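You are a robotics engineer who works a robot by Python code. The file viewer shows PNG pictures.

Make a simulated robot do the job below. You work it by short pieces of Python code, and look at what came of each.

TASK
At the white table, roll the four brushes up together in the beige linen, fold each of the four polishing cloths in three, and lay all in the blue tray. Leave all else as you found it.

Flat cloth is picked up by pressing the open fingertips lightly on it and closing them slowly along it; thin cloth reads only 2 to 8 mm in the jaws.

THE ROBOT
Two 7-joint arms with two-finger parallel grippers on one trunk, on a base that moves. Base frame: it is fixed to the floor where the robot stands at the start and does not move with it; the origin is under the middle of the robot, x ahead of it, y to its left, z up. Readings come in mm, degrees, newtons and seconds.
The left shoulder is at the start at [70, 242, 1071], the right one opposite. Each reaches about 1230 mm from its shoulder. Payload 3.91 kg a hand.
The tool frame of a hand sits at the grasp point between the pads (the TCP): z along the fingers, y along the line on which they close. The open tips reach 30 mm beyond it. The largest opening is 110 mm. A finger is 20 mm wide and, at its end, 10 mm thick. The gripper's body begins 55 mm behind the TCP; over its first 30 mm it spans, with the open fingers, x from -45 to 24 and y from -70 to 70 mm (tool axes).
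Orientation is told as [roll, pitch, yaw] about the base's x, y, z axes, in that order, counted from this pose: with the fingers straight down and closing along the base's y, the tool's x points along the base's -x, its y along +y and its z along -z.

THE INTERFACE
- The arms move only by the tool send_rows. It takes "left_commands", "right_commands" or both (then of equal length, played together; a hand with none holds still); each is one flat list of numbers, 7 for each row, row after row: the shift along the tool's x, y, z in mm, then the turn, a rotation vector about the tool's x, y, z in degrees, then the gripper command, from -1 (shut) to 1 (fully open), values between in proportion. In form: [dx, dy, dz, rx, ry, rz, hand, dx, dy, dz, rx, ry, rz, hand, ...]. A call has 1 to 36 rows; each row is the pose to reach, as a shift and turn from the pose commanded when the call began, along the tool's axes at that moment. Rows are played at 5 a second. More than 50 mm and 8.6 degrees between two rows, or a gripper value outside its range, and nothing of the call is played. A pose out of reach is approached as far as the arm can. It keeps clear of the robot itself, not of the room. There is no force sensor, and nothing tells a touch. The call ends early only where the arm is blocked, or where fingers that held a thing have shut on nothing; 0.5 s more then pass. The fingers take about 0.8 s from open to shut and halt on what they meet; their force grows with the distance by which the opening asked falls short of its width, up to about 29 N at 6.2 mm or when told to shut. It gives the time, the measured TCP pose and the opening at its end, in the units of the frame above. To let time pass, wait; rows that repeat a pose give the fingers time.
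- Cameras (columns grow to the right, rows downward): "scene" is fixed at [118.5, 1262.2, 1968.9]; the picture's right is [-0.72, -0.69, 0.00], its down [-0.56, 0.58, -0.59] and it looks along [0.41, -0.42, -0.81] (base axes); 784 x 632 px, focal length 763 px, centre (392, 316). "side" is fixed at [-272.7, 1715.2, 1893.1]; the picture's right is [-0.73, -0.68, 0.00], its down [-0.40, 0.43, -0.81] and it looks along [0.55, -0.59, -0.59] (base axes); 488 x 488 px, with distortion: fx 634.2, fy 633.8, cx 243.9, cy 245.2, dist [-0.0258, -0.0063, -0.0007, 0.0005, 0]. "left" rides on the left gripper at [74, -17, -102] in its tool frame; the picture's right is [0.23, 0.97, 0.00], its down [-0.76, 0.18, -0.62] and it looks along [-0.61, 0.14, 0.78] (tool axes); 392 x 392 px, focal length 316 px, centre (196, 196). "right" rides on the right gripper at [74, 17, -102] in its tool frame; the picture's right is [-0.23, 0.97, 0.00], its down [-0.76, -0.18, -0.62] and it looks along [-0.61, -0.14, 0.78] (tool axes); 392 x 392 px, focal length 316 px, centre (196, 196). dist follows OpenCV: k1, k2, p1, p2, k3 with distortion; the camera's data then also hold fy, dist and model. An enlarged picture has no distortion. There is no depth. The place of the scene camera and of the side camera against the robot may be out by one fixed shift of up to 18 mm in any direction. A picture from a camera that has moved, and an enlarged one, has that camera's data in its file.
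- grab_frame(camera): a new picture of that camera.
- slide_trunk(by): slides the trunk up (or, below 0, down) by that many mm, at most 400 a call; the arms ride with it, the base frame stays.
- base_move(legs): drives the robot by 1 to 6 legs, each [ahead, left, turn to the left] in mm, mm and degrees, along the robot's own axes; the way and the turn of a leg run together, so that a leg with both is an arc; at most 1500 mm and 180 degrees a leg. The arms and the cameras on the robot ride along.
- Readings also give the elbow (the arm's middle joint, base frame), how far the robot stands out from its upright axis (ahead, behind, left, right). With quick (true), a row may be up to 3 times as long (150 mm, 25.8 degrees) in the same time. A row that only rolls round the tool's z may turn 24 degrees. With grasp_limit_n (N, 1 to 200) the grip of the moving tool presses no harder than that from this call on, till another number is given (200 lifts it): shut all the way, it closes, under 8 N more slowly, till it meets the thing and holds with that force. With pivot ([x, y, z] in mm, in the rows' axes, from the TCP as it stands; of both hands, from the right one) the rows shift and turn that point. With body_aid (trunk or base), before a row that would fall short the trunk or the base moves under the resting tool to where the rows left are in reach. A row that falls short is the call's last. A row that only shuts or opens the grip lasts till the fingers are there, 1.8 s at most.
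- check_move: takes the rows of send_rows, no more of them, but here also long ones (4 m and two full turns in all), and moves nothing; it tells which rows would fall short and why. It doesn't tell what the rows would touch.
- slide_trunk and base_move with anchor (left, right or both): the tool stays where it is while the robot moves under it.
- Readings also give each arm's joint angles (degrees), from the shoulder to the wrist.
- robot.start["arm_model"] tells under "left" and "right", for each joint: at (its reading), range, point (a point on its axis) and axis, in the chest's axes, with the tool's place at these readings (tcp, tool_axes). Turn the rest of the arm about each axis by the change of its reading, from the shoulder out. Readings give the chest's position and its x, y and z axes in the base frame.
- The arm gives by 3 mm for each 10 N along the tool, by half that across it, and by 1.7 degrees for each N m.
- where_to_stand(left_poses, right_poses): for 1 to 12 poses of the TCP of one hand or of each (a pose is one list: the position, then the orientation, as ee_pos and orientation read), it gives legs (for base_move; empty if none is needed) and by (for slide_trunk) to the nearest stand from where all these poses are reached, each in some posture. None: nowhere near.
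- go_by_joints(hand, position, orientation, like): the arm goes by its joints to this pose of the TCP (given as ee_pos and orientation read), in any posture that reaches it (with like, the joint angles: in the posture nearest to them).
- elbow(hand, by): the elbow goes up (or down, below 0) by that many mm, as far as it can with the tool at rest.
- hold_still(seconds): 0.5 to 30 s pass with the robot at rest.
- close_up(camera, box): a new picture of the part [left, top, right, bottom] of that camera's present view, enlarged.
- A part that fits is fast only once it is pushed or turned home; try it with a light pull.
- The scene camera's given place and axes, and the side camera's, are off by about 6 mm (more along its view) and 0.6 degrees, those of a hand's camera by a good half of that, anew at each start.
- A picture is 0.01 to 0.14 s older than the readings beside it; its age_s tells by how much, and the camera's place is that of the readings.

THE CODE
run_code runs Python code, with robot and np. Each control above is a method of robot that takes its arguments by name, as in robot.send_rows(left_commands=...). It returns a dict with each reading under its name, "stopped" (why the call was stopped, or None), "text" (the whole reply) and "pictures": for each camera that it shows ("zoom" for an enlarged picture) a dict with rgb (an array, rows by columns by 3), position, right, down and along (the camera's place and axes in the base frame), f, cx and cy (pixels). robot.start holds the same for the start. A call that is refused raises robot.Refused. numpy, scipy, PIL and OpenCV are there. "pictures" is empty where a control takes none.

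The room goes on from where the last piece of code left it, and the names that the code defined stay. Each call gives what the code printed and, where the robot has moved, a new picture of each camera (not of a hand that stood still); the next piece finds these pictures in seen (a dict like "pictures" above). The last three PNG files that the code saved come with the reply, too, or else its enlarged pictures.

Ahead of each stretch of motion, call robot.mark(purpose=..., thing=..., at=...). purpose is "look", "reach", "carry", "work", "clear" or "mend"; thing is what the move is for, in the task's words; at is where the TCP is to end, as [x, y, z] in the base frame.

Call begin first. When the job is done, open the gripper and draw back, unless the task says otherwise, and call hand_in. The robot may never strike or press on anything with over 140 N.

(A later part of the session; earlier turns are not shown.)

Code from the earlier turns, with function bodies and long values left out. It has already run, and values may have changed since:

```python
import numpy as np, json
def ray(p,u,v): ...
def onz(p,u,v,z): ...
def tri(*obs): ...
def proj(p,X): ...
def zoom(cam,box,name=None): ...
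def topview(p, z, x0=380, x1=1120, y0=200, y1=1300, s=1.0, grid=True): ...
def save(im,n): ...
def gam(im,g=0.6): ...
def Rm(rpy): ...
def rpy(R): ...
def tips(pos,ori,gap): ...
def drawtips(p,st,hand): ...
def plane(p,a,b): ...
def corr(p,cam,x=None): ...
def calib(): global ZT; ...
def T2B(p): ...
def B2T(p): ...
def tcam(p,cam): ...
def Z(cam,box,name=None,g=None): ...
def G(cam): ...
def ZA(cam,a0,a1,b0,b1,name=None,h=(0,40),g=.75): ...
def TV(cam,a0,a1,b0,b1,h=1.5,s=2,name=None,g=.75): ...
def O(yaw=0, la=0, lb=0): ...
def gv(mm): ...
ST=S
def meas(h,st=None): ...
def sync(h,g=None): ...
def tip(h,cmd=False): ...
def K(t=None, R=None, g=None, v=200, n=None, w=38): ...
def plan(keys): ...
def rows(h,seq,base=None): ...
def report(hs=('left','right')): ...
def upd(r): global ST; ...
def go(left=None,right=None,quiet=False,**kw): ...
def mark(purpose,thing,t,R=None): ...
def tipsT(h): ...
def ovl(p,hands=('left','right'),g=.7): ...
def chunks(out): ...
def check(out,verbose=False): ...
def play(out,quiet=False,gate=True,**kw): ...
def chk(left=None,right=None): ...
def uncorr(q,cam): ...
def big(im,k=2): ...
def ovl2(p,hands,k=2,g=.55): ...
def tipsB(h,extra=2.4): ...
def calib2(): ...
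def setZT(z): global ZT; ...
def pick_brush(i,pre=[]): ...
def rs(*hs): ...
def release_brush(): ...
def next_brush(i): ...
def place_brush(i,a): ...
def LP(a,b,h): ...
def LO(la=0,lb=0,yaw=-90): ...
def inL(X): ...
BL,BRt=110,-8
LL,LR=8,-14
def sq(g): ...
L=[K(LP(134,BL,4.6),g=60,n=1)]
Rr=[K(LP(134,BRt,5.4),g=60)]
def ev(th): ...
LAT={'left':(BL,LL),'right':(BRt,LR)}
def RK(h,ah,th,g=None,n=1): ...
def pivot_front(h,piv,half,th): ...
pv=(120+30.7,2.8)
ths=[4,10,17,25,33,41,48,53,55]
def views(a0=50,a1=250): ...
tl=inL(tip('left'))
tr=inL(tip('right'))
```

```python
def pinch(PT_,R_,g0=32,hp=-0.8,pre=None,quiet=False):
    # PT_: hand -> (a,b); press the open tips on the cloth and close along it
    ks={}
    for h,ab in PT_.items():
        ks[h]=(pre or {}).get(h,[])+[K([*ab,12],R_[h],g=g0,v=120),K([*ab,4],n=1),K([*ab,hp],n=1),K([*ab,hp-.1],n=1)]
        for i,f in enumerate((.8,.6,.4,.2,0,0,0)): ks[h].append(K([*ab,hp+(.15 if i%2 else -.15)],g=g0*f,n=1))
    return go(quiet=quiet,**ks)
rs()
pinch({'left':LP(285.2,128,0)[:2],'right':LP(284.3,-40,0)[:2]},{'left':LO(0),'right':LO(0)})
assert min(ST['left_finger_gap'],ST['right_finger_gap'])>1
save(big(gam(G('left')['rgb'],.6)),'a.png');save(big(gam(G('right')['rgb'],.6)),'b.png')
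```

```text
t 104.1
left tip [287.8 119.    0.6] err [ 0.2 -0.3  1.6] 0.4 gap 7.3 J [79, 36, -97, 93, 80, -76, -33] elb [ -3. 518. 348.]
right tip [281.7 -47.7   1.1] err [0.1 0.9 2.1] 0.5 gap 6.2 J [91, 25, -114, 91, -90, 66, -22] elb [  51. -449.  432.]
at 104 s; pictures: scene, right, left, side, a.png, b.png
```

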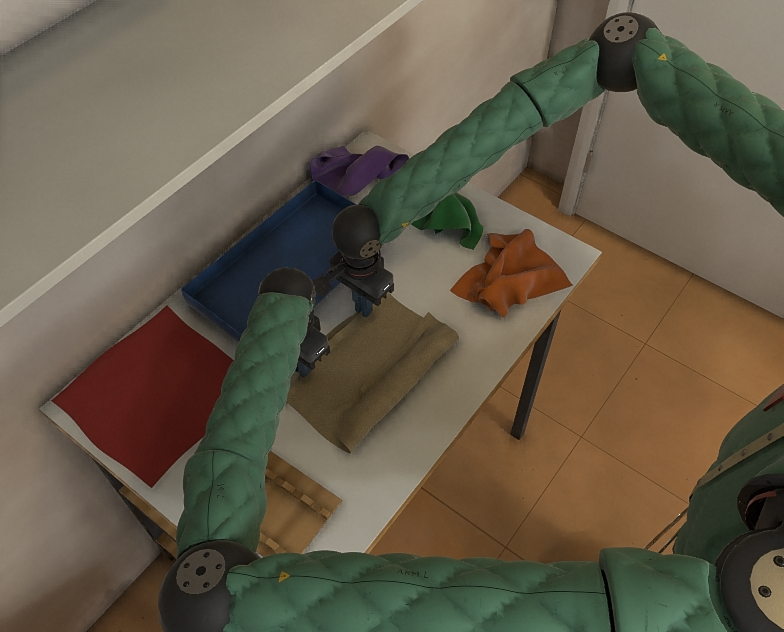

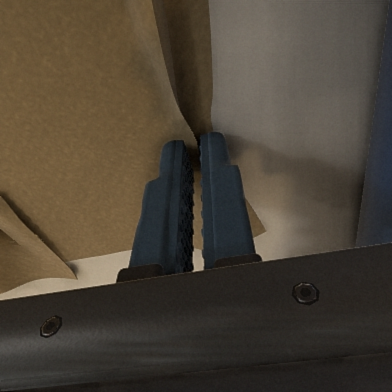

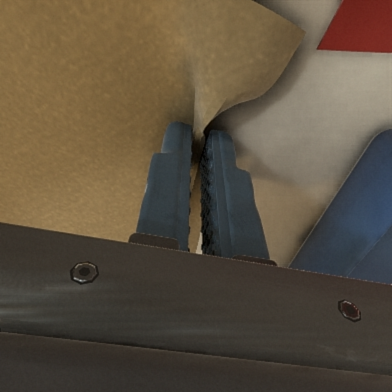

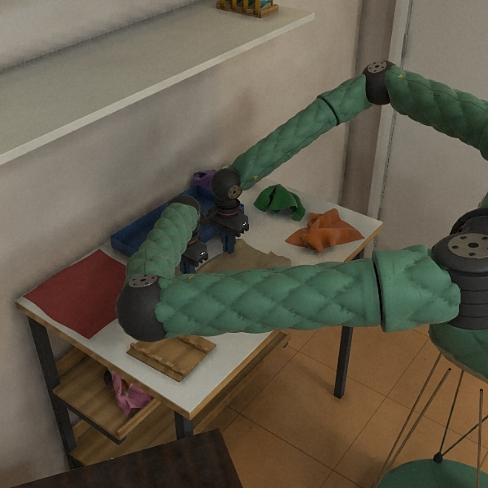

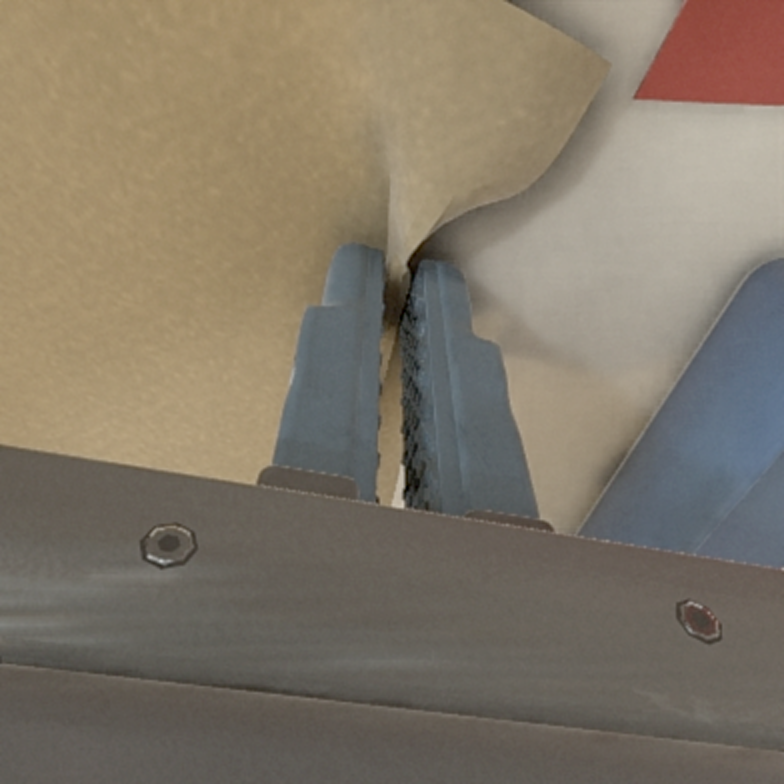

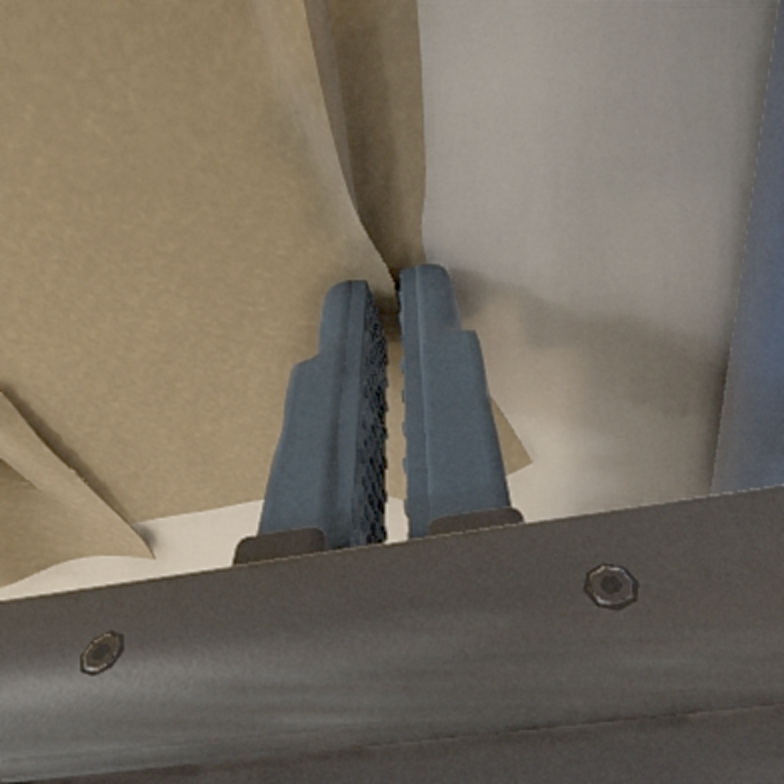

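```python
mark('work','beige linen, far edge over the brushes',LP(45,128,12),LO(-35))
arc=[(284,7,0),(280,20,-2),(270,38,-5)]
go(left=[K(LP(a,128,h),LO(la),n=1) for a,h,la in arc],right=[K(LP(a,-40,h),LO(la)) for a,h,la in arc])
p=views(80,320)
```

```text
STOPPED stopped in row 3 (right hand): the held thing left the tool; the commanded pose is now the measured one
t: 105.4
left_ee_pos: [702.9, 852.1, 866.9]
left_orientation: [4.8, -0.1, -85.6]
left_finger_gap: 7.3
left_joint angles: [80.8, 38.4, -97.0, 99.8, 75.8, -76.2, -28.0]
left_elbow: [375.0, 1236.0, 1169.0]
right_ee_pos: [716.2, 685.5, 867.6]
right_orientation: [4.9, -0.3, -85.4]
right_finger_gap: 0.0
right_joint angles: [94.2, 26.3, -115.1, 97.3, -95.0, 65.1, -16.0]
right_elbow: [542.0, 247.0, 1265.0]
left joints allow a turn about the tool's z of: [140.0, -230.0]
right joints allow a turn about the tool's z of: [190.0, -150.0]
trunk travel left (down, up): [-690.0, 250.0]
robot x, y, heading: [-70.8, 632.0, 6.3]
stands out: [850.0, 270.0, 640.0, 540.0]
chest position: [-58.5, 637.3, 1243.7]
chest axes: [[0.994, 0.1084, -0.0118], [-0.1084, 0.9941, -0.0008], [0.0116, 0.0021, 0.9999]]
stopped in row 3 (right hand): the held thing left the tool; the commanded pose is now the measured one
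left tip [273.2 119.4  36.5] err [ 1.  -0.5 -1.5] 0.3 gap 7.3 J [81, 38, -97, 100, 76, -76, -28] elb [-13. 537. 368.]
right tip [268.3 -47.7  37.2] err [ 1.   0.4 -0.8] 0.3 gap 0.0 J [94, 26, -115, 97, -95, 65, -16] elb [  45. -464.  464.]
Traceback (most recent call last):
  File "code37", line 4, in <module>
    go(left=[K(LP(a,128,h),LO(la),n=1) for a,h,la in arc],right=[K(LP(a,-40,h),LO(la)) for a,h,la in arc])
    ~~^^^^^^^^^^^^^^^^^^^^^^^^^^^^^^^^^^^^^^^^^^^^^^^^^^^^^^^^^^^^^^^^^^^^^^^^^^^^^^^^^^^^^^^^^^^^^^^^^^^^
  File "code9", line 56, in go
    return play(plan({h:k for h,k in(('left',left),('right',right)) if k}),quiet,**kw)
  File "code15", line 23, in play
    print('STOPPED',r['stopped']);print(r['text']);report(hs);raise RuntimeError('stopped')
                                                              ^^^^^^^^^^^^^^^^^^^^^^^^^^^^^
RuntimeError: stopped
at 105 s; pictures: scene, right, left, side
```

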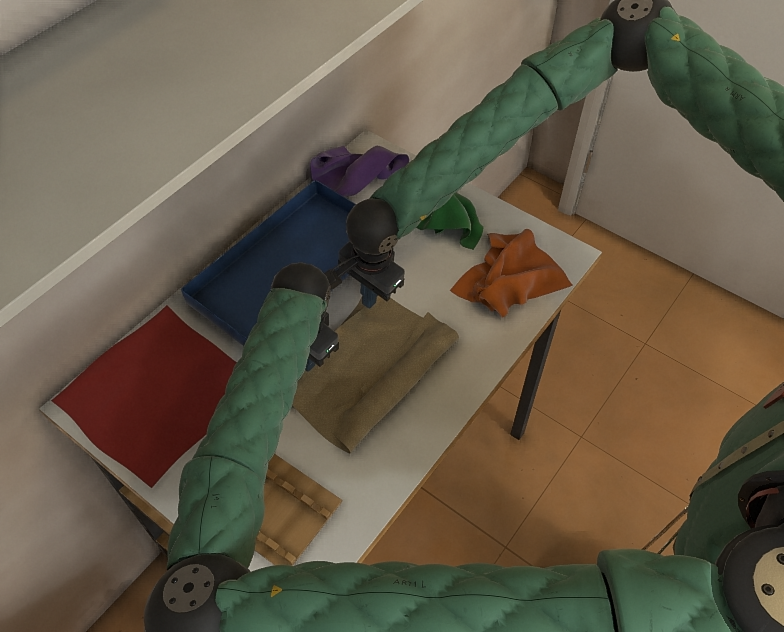

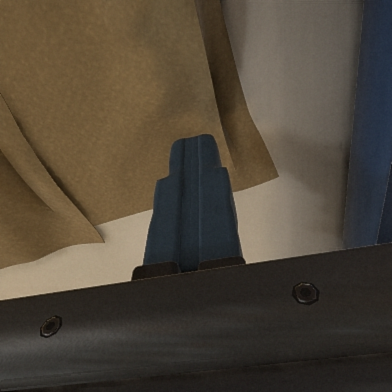

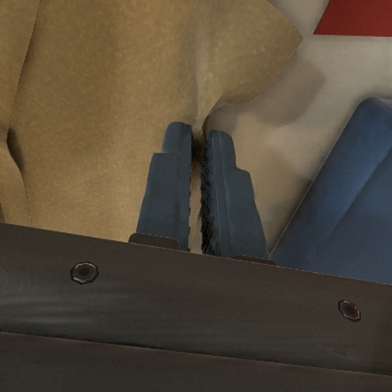

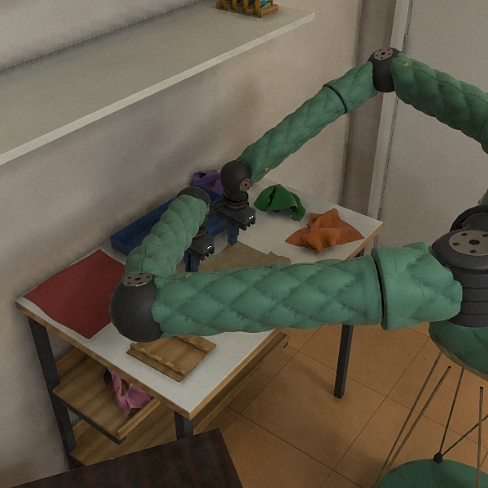

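```python
rs()
pR=G('right')
for uv in[(279,176),(250,105),(228,50),(220,0),(232,160),(212,80),(197,0)]: print(uv,[inL(onz(pR,*uv,h)).tolist() for h in(1,8,16)])
p=views(80,320)
```

```text
(279, 176) [[317.1, -92.0, 1.0], [315.3, -86.6, 8.0], [313.3, -80.4, 16.0]]
(250, 105) [[304.1, -38.6, 1.0], [302.9, -35.4, 8.0], [301.6, -31.8, 16.0]]
(228, 50) [[296.7, -7.3, 1.0], [295.9, -5.5, 8.0], [294.9, -3.3, 16.0]]
(220, 0) [[296.6, 14.6, 1.0], [295.8, 15.5, 8.0], [294.8, 16.6, 16.0]]
(232, 160) [[288.7, -71.2, 1.0], [288.2, -66.7, 8.0], [287.6, -61.5, 16.0]]
(212, 80) [[286.1, -19.8, 1.0], [285.7, -17.4, 8.0], [285.2, -14.7, 16.0]]
(197, 0) [[286.4, 17.0, 1.0], [285.9, 17.9, 8.0], [285.4, 18.8, 16.0]]
at 107 s; pictures: a.png, b.png, c.png
```

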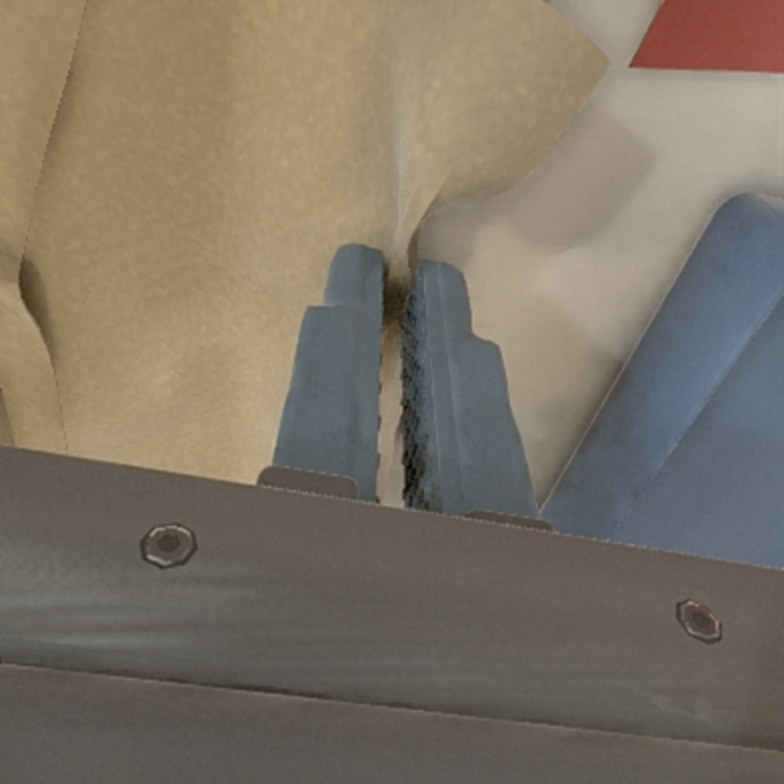

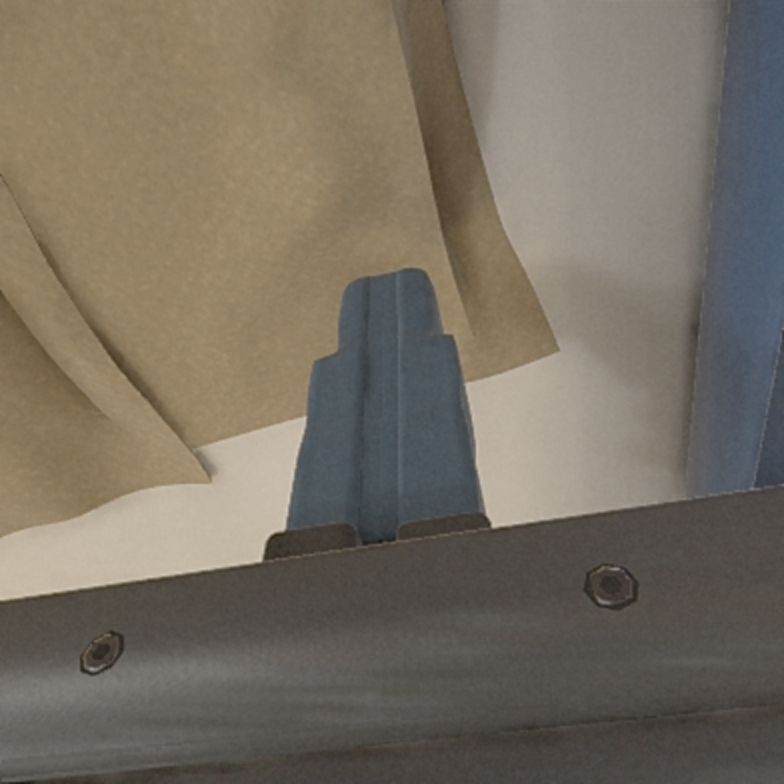

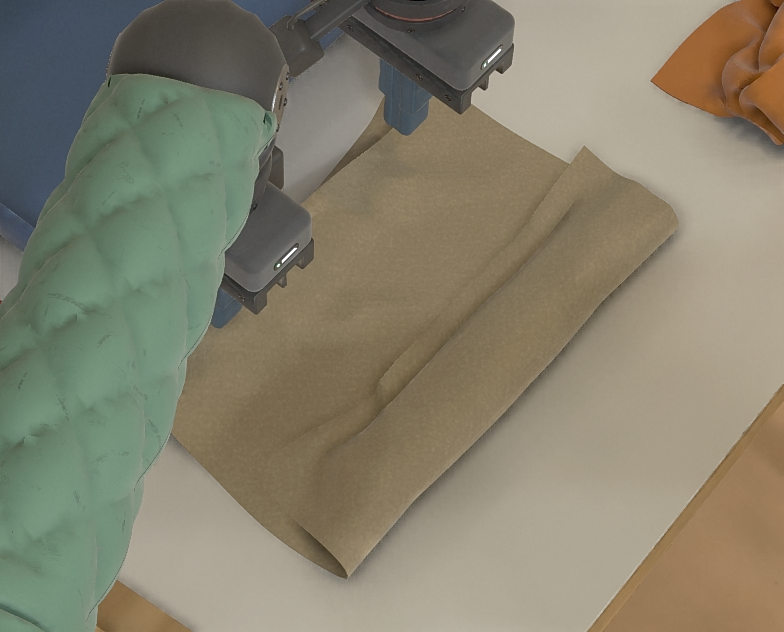

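```python
mark('mend','far edge of the beige linen',LP(277,-40,1),LO(0))
ks=[K(LP(276,-40,34),LO(0),g=30,n=1),K(LP(282,-40,26),g=42,n=2),K(LP(283,-40,12),n=1),K(LP(283,-40,4),n=1),K(LP(283,-40,-.8),n=1),K(n=1),K(LP(277,-40,-.8),g=0,n=5),K(LP(277,-40,-.5),n=2)]
go(right=ks)
assert ST['right_finger_gap']>1
go(right=[K(LP(276,-40,8),n=1),K(LP(273,-40,22),LO(-2),n=1),K(LP(266,-40,38),LO(-5),n=1)])
p=views(80,320)
```

```text
t 109.4
right tip [273.8 -48.1   0.9] err [-0.7  0.1  1.4] 0.2 gap 2.0 J [91, 25, -114, 92, -91, 66, -21] elb [  50. -453.  434.]
t 111.1
right tip [262.2 -48.7  39.3] err [-1.1 -0.9  1.3] 0.2 gap 2.0 J [94, 27, -115, 98, -95, 65, -16] elb [  43. -468.  466.]
at 111 s; pictures: scene, right, side, a.png, b.png, c.png
```

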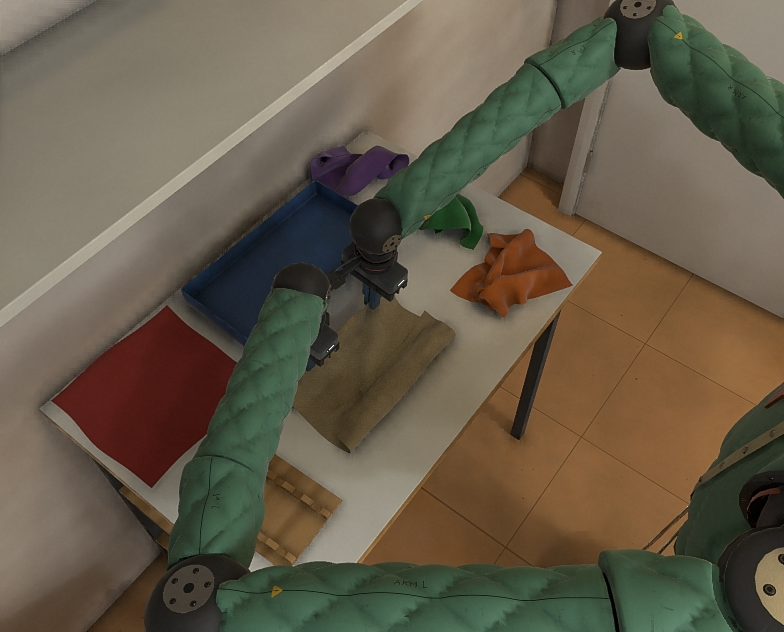

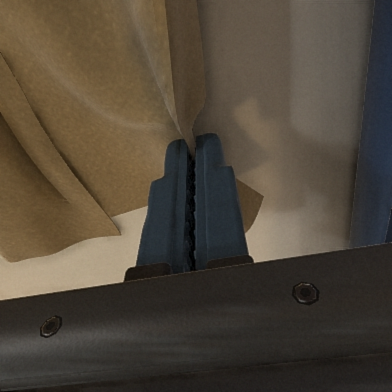

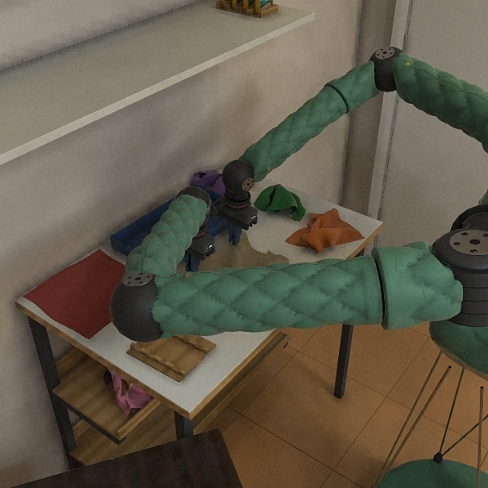

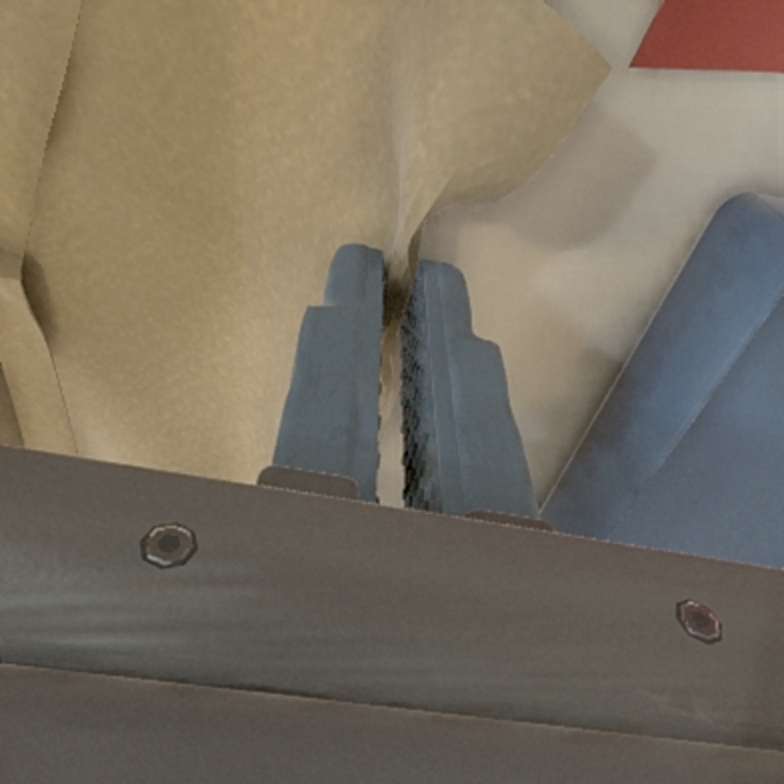

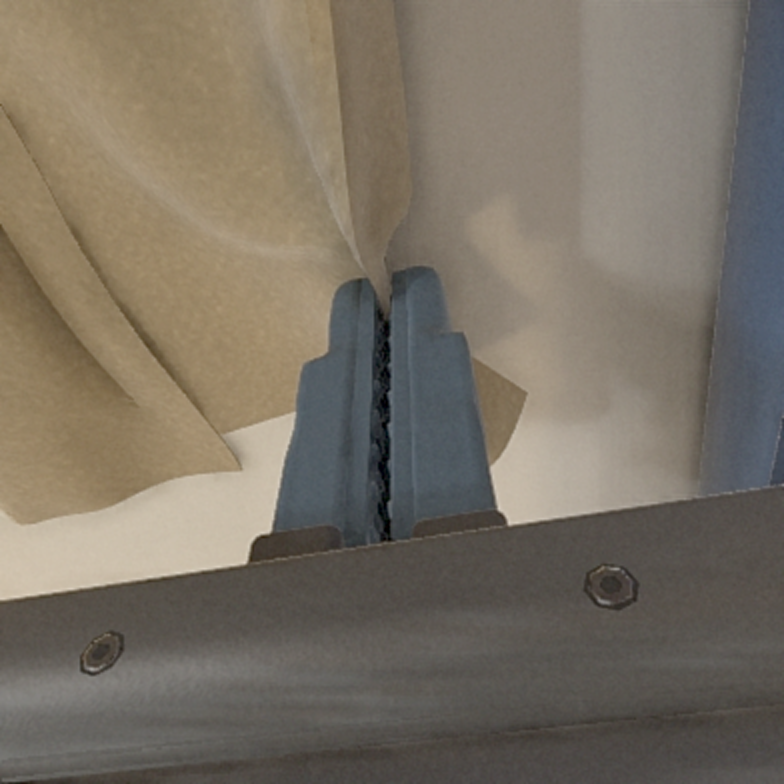

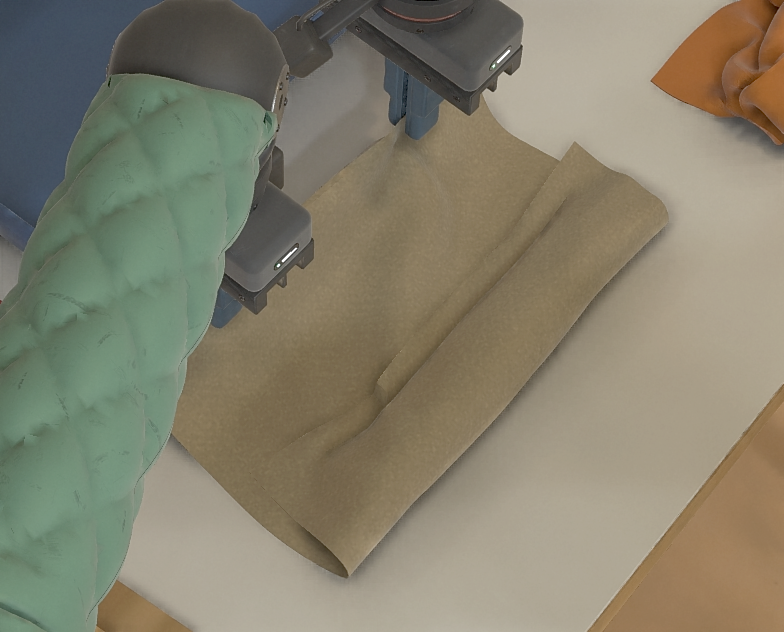

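```python
for uv in[(349,577),(415,497),(500,408),(590,305),(667,220)]: print('rear',inL(onz(p,*uv,4)))
for uv in[(345,442),(450,333),(545,222)]: print('front top',inL(onz(p,*uv,22)),inL(onz(p,*uv,14)))
rs()
mark('work','beige linen, far edge over the brushes',LP(70,128,25),LO(-30))
arc=[(255,55,-8),(232,72,-12),(205,84,-16),(175,88,-20),(145,84,-24),(118,73,-27),(98,58,-29),(83,42,-31),(74,30,-32)]
go(left=[K(LP(a,128,h),LO(la),n=1) for a,h,la in arc],right=[K(LP(a+(-6+18*i/8),-40,h-3*min(i,8-i)/4),LO(la)) for i,(a,h,la) in enumerate(arc)])
p=views(30,230)
```

```text
rear [113.3 194.3   4. ]
rear [116.5 135.4   4. ]
rear [115.2  62.6   4. ]
rear [117.3 -23.3   4. ]
rear [117.9 -99.3   4. ]
front top [161.5 140.7  22. ] [164.7 137.6  14. ]
front top [161.1  50.6  22. ] [164.3  46.9  14. ]
front top [166.1 -42.8  22. ] [169.3 -47.2  14. ]
t 114.1
left tip [ 76.6 124.5  29.1] err [ 0.2 -1.3 -0.8] 0.3 gap 7.3 J [74, 49, -105, 134, 31, -80, 4] elb [-86. 613. 331.]
right tip [ 84.1 -42.4  28.8] err [ 0.5  0.1 -1.2] 0.3 gap 2.0 J [93, 27, -124, 129, -141, 77, 28] elb [  40. -477.  452.]
at 114 s; pictures: scene, right, left, side, a.png, b.png, c.png
```

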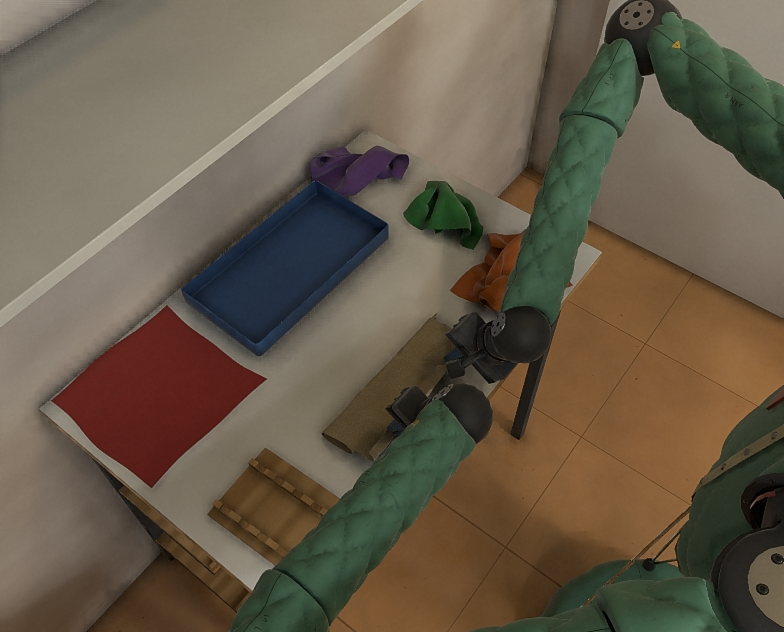

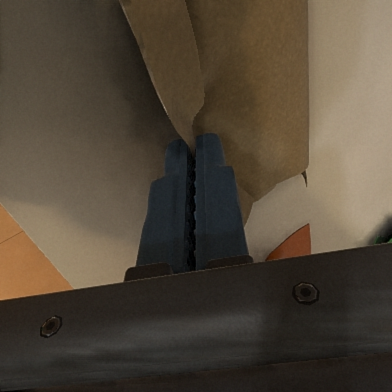

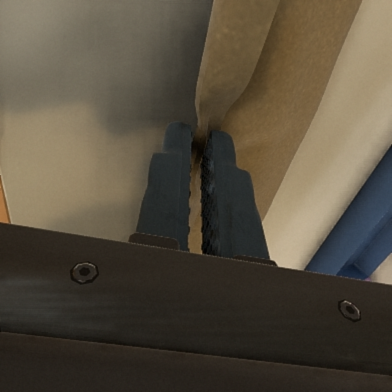

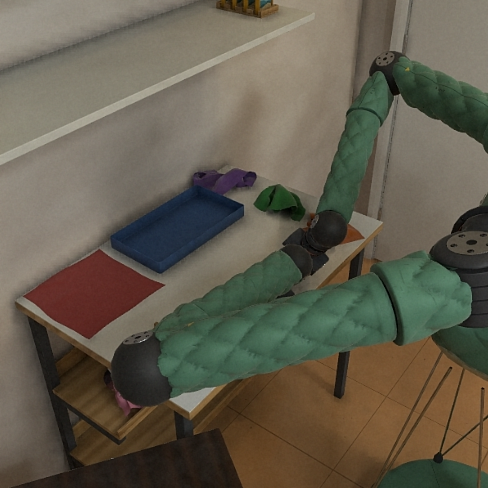

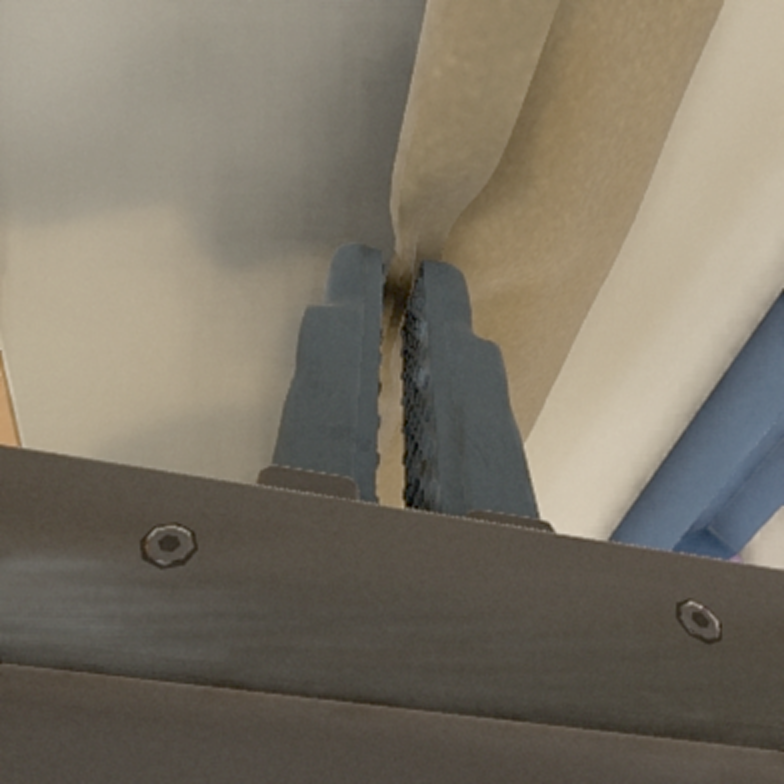

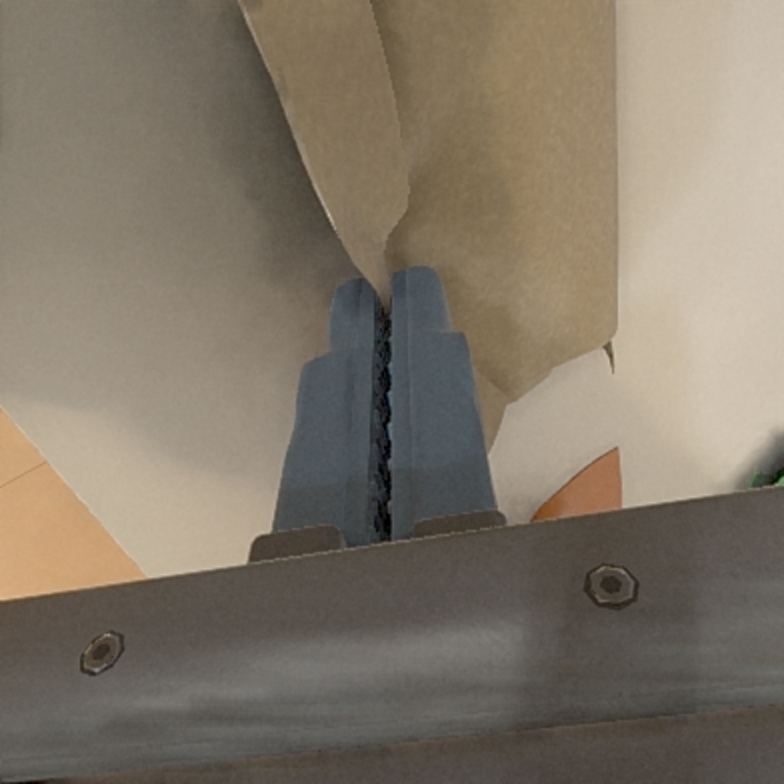

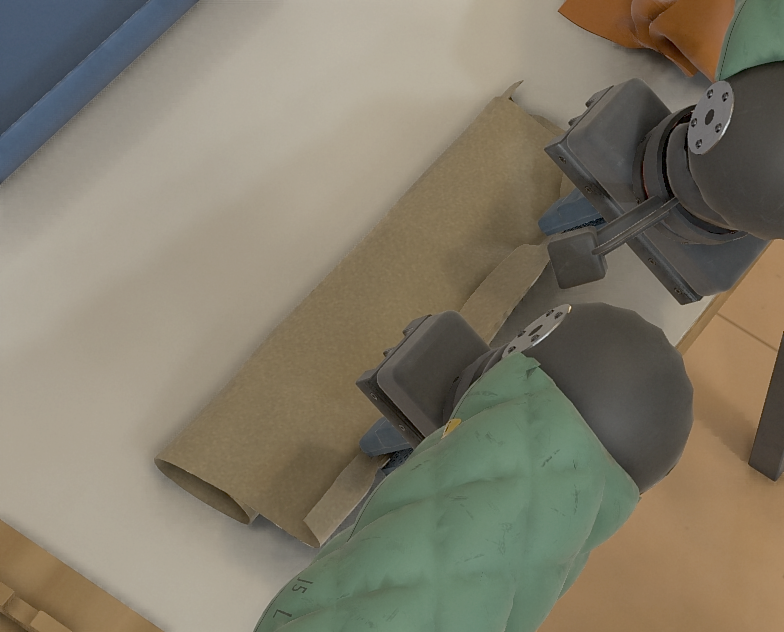

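```python
for uv in[(155,461),(300,305),(400,200),(498,98)]: print('front sil',inL(onz(p,*uv,12)),inL(onz(p,*uv,22)))
print('rear',inL(onz(p,247,523,3)))
pL=G('left');pR=G('right')
for uv in[(361,0),(315,112),(264,218)]: print('L',inL(onz(pL,*uv,15)),inL(onz(pL,*uv,28)))
for uv in[(307,0),(308,160)]: print('R',inL(onz(pR,*uv,15)),inL(onz(pR,*uv,28)))
Z('scene',[312,405,382,475],'a.png',.5)
```

```text
front sil [171. 201.  12.] [167.  204.3  22. ]
front sil [172.9  80.6  12. ] [168.9  85.   22. ]
front sil [173.2  -7.4  12. ] [169.2  -2.3  22. ]
front sil [173.2 -98.5  12. ] [169.2 -92.5  22. ]
rear [113.3 194.5   3. ]
L [166.8 196.1  15. ] [147.  196.3  28. ]
L [174.9 133.2  15. ] [154.1 140.5  28. ]
L [177.   36.7  15. ] [156.  55.  28.]
R [174.6   2.3  15. ] [160.6   5.6  28. ]
R [174.4 -95.8  15. ] [160.3 -82.8  28. ]
at 114 s; pictures: a.png
```

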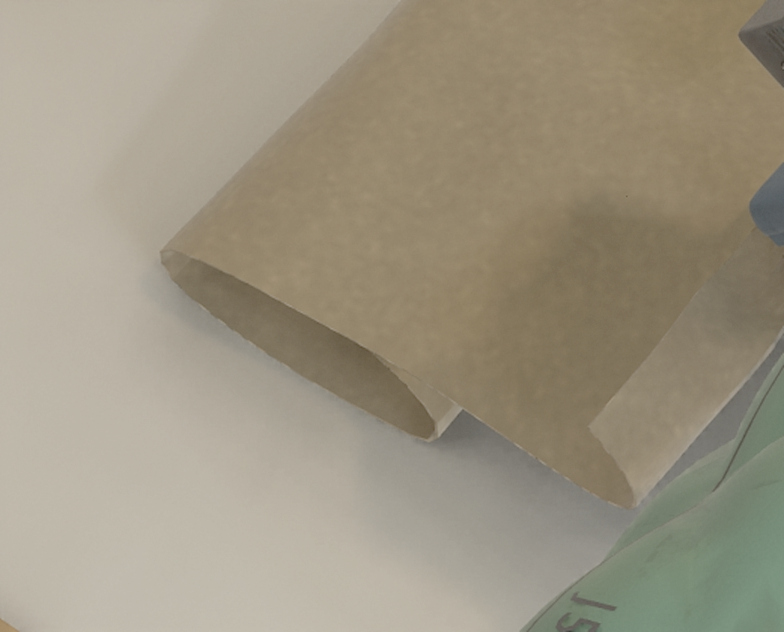

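```python
rs()
go(left=[K(LP(68,128,22),LO(-35),n=1),K(LP(65,128,13),LO(-37),n=2)],right=[K(LP(80,-40,22),LO(-35)),K(LP(77,-40,12),LO(-37))],quiet=True)
BL,BRt=117,-12;LL,LR=6,-6;LAT={'left':(BL,LL),'right':(BRt,LR)}
mark('reach','roll of brushes in the beige linen',LP(140,BL,1),LO(0,LL))
def rel(a,b,h,b2,l2):
    return [K(LP(a+4,b,h+3),g=16,n=1),K(LP(a+4.5,b,h+4.5),g=18,n=1),K(LP(a-5,b,h+13),n=1),K(LP(a-18,b,h+28),LO(-35),g=26,n=1),K(LP(80,(b+b2)/2,64),LO(-20,l2/2),g=55),K(LP(140,b2,52),LO(0,l2),g=82)]
go(left=rel(65,128,13,BL,LL),right=rel(77,-40,12,BRt,LR))
p=views(20,200)
```

```text
t 118.2
left tip [143.2 112.8  52.2] err [1.  0.1 0.2] 0.4 gap 82.3 J [81, 46, -98, 116, 79, -74, -20] elb [-55. 590. 374.]
right tip [139.5 -16.   51.2] err [ 1.2  0.2 -0.8] 0.3 gap 82.0 J [95, 30, -115, 112, -95, 62, -6] elb [  32. -492.  468.]
at 118 s; pictures: scene, right, left, side, a.png, b.png, c.png
```

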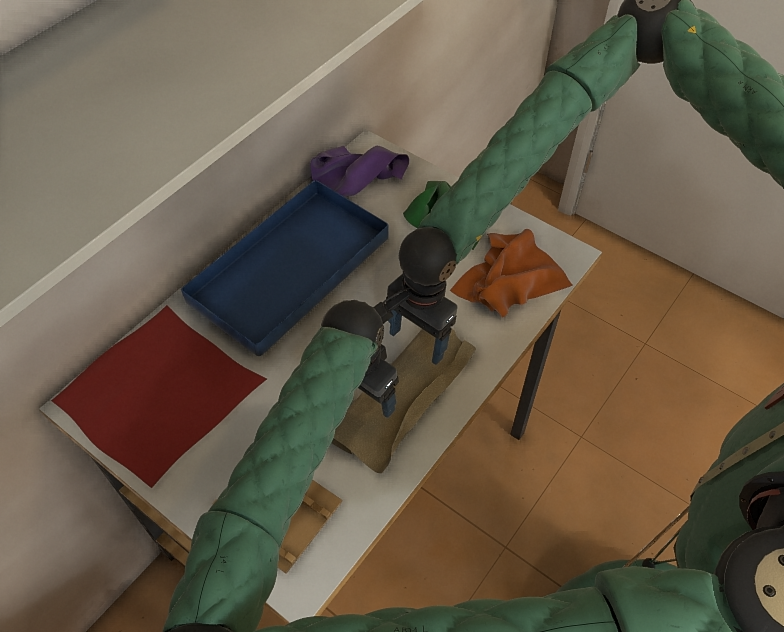

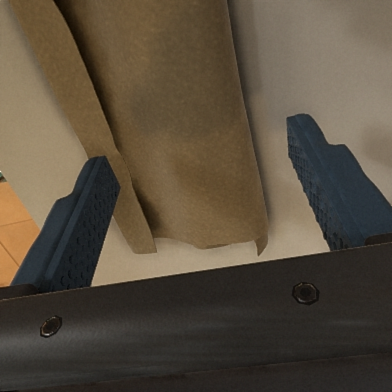

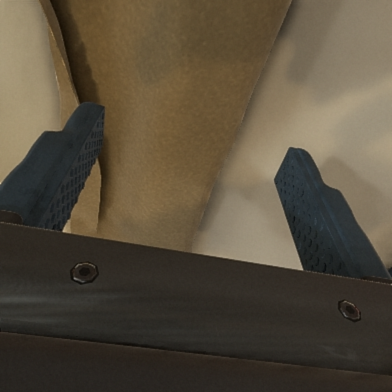

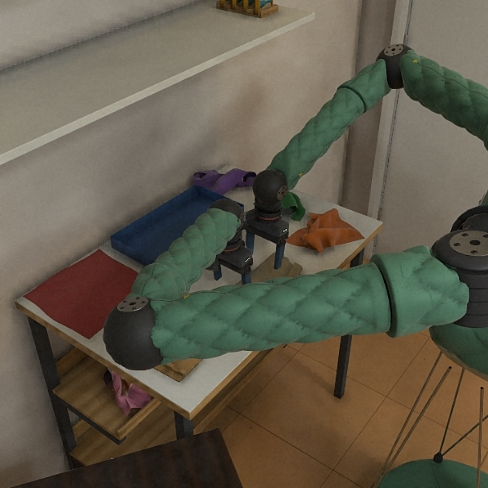

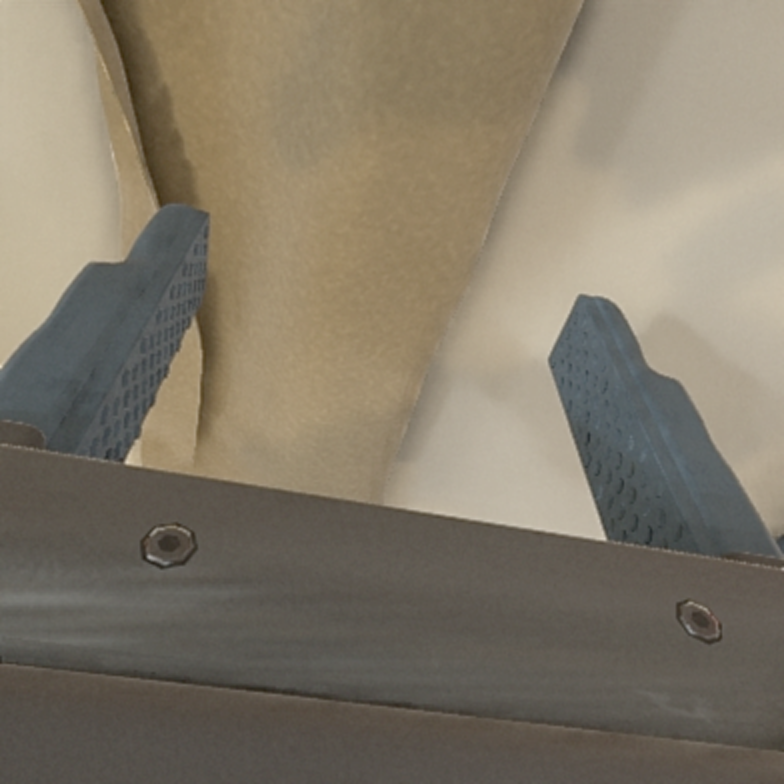

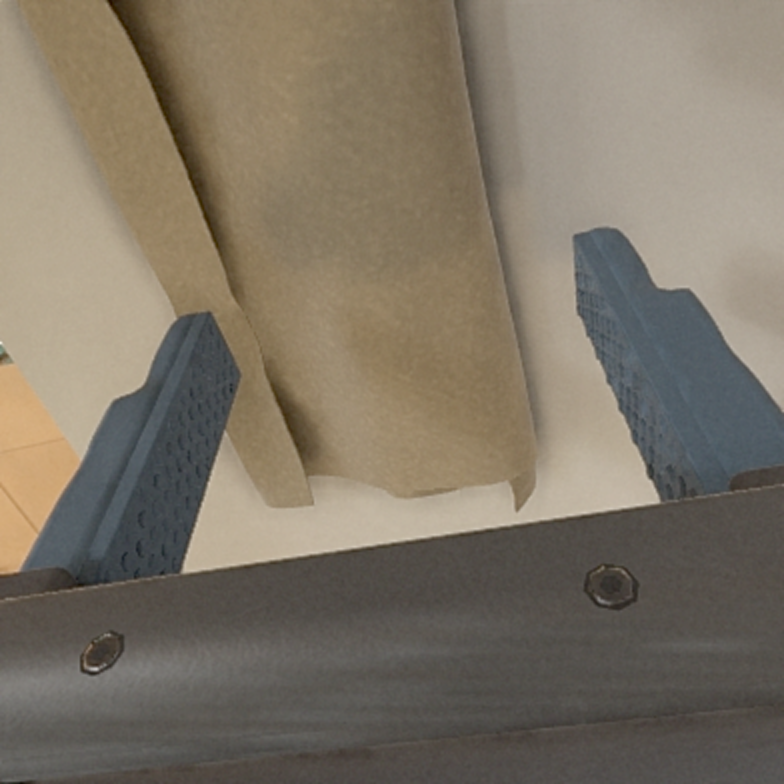

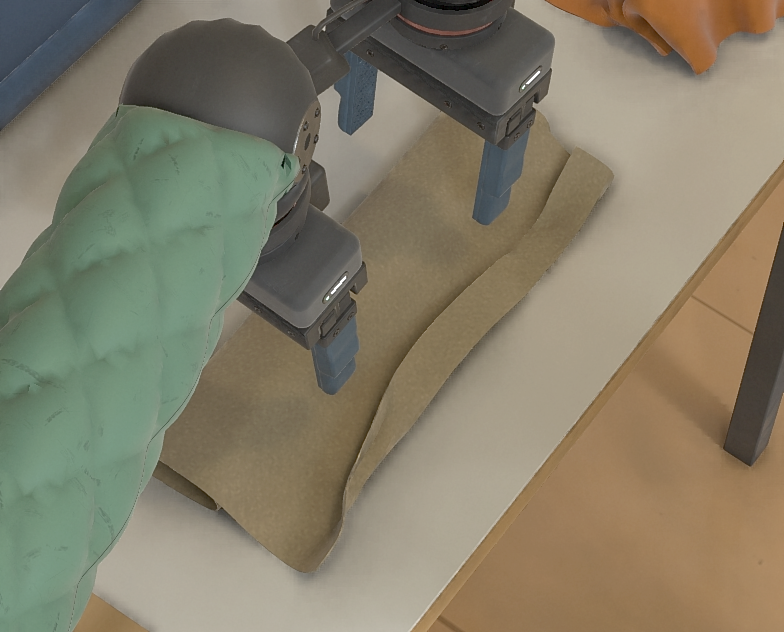

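```python
pL=G('left');pR=G('right')
for uv in[(291,0),(240,130),(192,250)]: print('L front',inL(onz(pL,*uv,8)),inL(onz(pL,*uv,16)))
for uv in[(227,0),(250,140),(268,238)]: print('R front',inL(onz(pR,*uv,8)),inL(onz(pR,*uv,16)))
print('hem corner',[inL(x) if i==0 else x for i,x in enumerate(tri((pR,157,252),(p,577,148)))])
print('apex end',[inL(x) if i==0 else x for i,x in enumerate(tri((pR,136,252),(p,613,174)))])
for uv in[(55,0),(85,70),(120,152)]: print('R hem edge',inL(onz(pR,*uv,8)),inL(onz(pR,*uv,18)))
for uv in[(10,0),(50,85),(88,155)]: print('R apex',inL(onz(pR,*uv,3)))
for uv in[(42,0),(60,85),(100,175),(99,230)]: print('L hem edge',inL(onz(pL,*uv,8)),inL(onz(pL,*uv,20)))
for uv in[(345,490),(392,375),(440,315),(520,245)]: print('S hem edge',inL(onz(p,*uv,8)),inL(onz(p,*uv,20)))
print('rear fold',inL(onz(p,214,510,3)))
```

```text
L front [170.3 174.9   8. ] [168.  176.3  16. ]
L front [170.7 104.1   8. ] [168.4 108.9  16. ]
L front [170.6 -24.    8. ] [168.3 -13.   16. ]
R front [168.5  45.1   8. ] [168.1  45.3  16. ]
R front [169.3 -29.1   8. ] [168.9 -25.6  16. ]
R front [ 171.6 -108.4    8. ] [ 171.  -101.4   16. ]
hem corner [array([ 93.1, -91.7,  22.7]), [0.4, 0.4]]
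apex end [array([ 72. , -99. ,   9.2]), [1.1, 1.1]]
R hem edge [86.8 64.1  8. ] [90.8 63.4 18. ]
R hem edge [87.8 30.7  8. ] [91.7 31.8 18. ]
R hem edge [ 89.2 -19.4   8. ] [ 93.  -15.5  18. ]
R apex [62.5 69.7  3. ]
R apex [62.7 27.1  3. ]
R apex [ 66.1 -18.8   3. ]
L hem edge [ 59.9 147.6   8. ] [ 64.5 151.6  20. ]
L hem edge [ 65.5 107.    8. ] [ 69.6 113.9  20. ]
L hem edge [88.7 45.5  8. ] [91.2 56.9 20. ]
L hem edge [ 89.5 -16.8   8. ] [91.9 -0.8 20. ]
S hem edge [ 66.3 146.2   8. ] [ 62.6 150.7  20. ]
S hem edge [89.  78.8  8. ] [85.1 84.  20. ]
S hem edge [91.6 34.   8. ] [87.7 39.7 20. ]
S hem edge [ 84.5 -28.4   8. ] [ 80.6 -22.1  20. ]
rear fold [113.  195.3   3. ]
at 118 s; pictures: none, as the robot has not moved
```

```python
rs()
def both(seq,**kw):
    # seq: (a,h,lean,gap,rows) for both hands at their stations along the roll
    return go(left=[RK('left',(a,h),th,g,n) for a,h,th,g,n in seq],right=[RK('right',(a,h),th,g,n) for a,h,th,g,n in seq],**kw)
both([(141,34,0,72,1),(141.5,18,0,69,1),(141.5,8,0,69,1),(141,3.8,0,69,1),(121,3.8,0,110,4),(117,3.8,0,110,2)])
p=views(20,200)
```

```text
t 121.2
left tip [118.1 114.2   4.4] err [-0.9  0.8  0.6] 0.4 gap 110.0 J [77, 46, -99, 117, 75, -72, -19] elb [-62. 593. 346.]
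right tip [114.7 -15.9   4.5] err [-0.5 -0.4  0.7] 0.3 gap 110.0 J [92, 29, -117, 113, -100, 60, -3] elb [  35. -488.  442.]
at 121 s; pictures: scene, right, left, side, a.png, b.png, c.png
```

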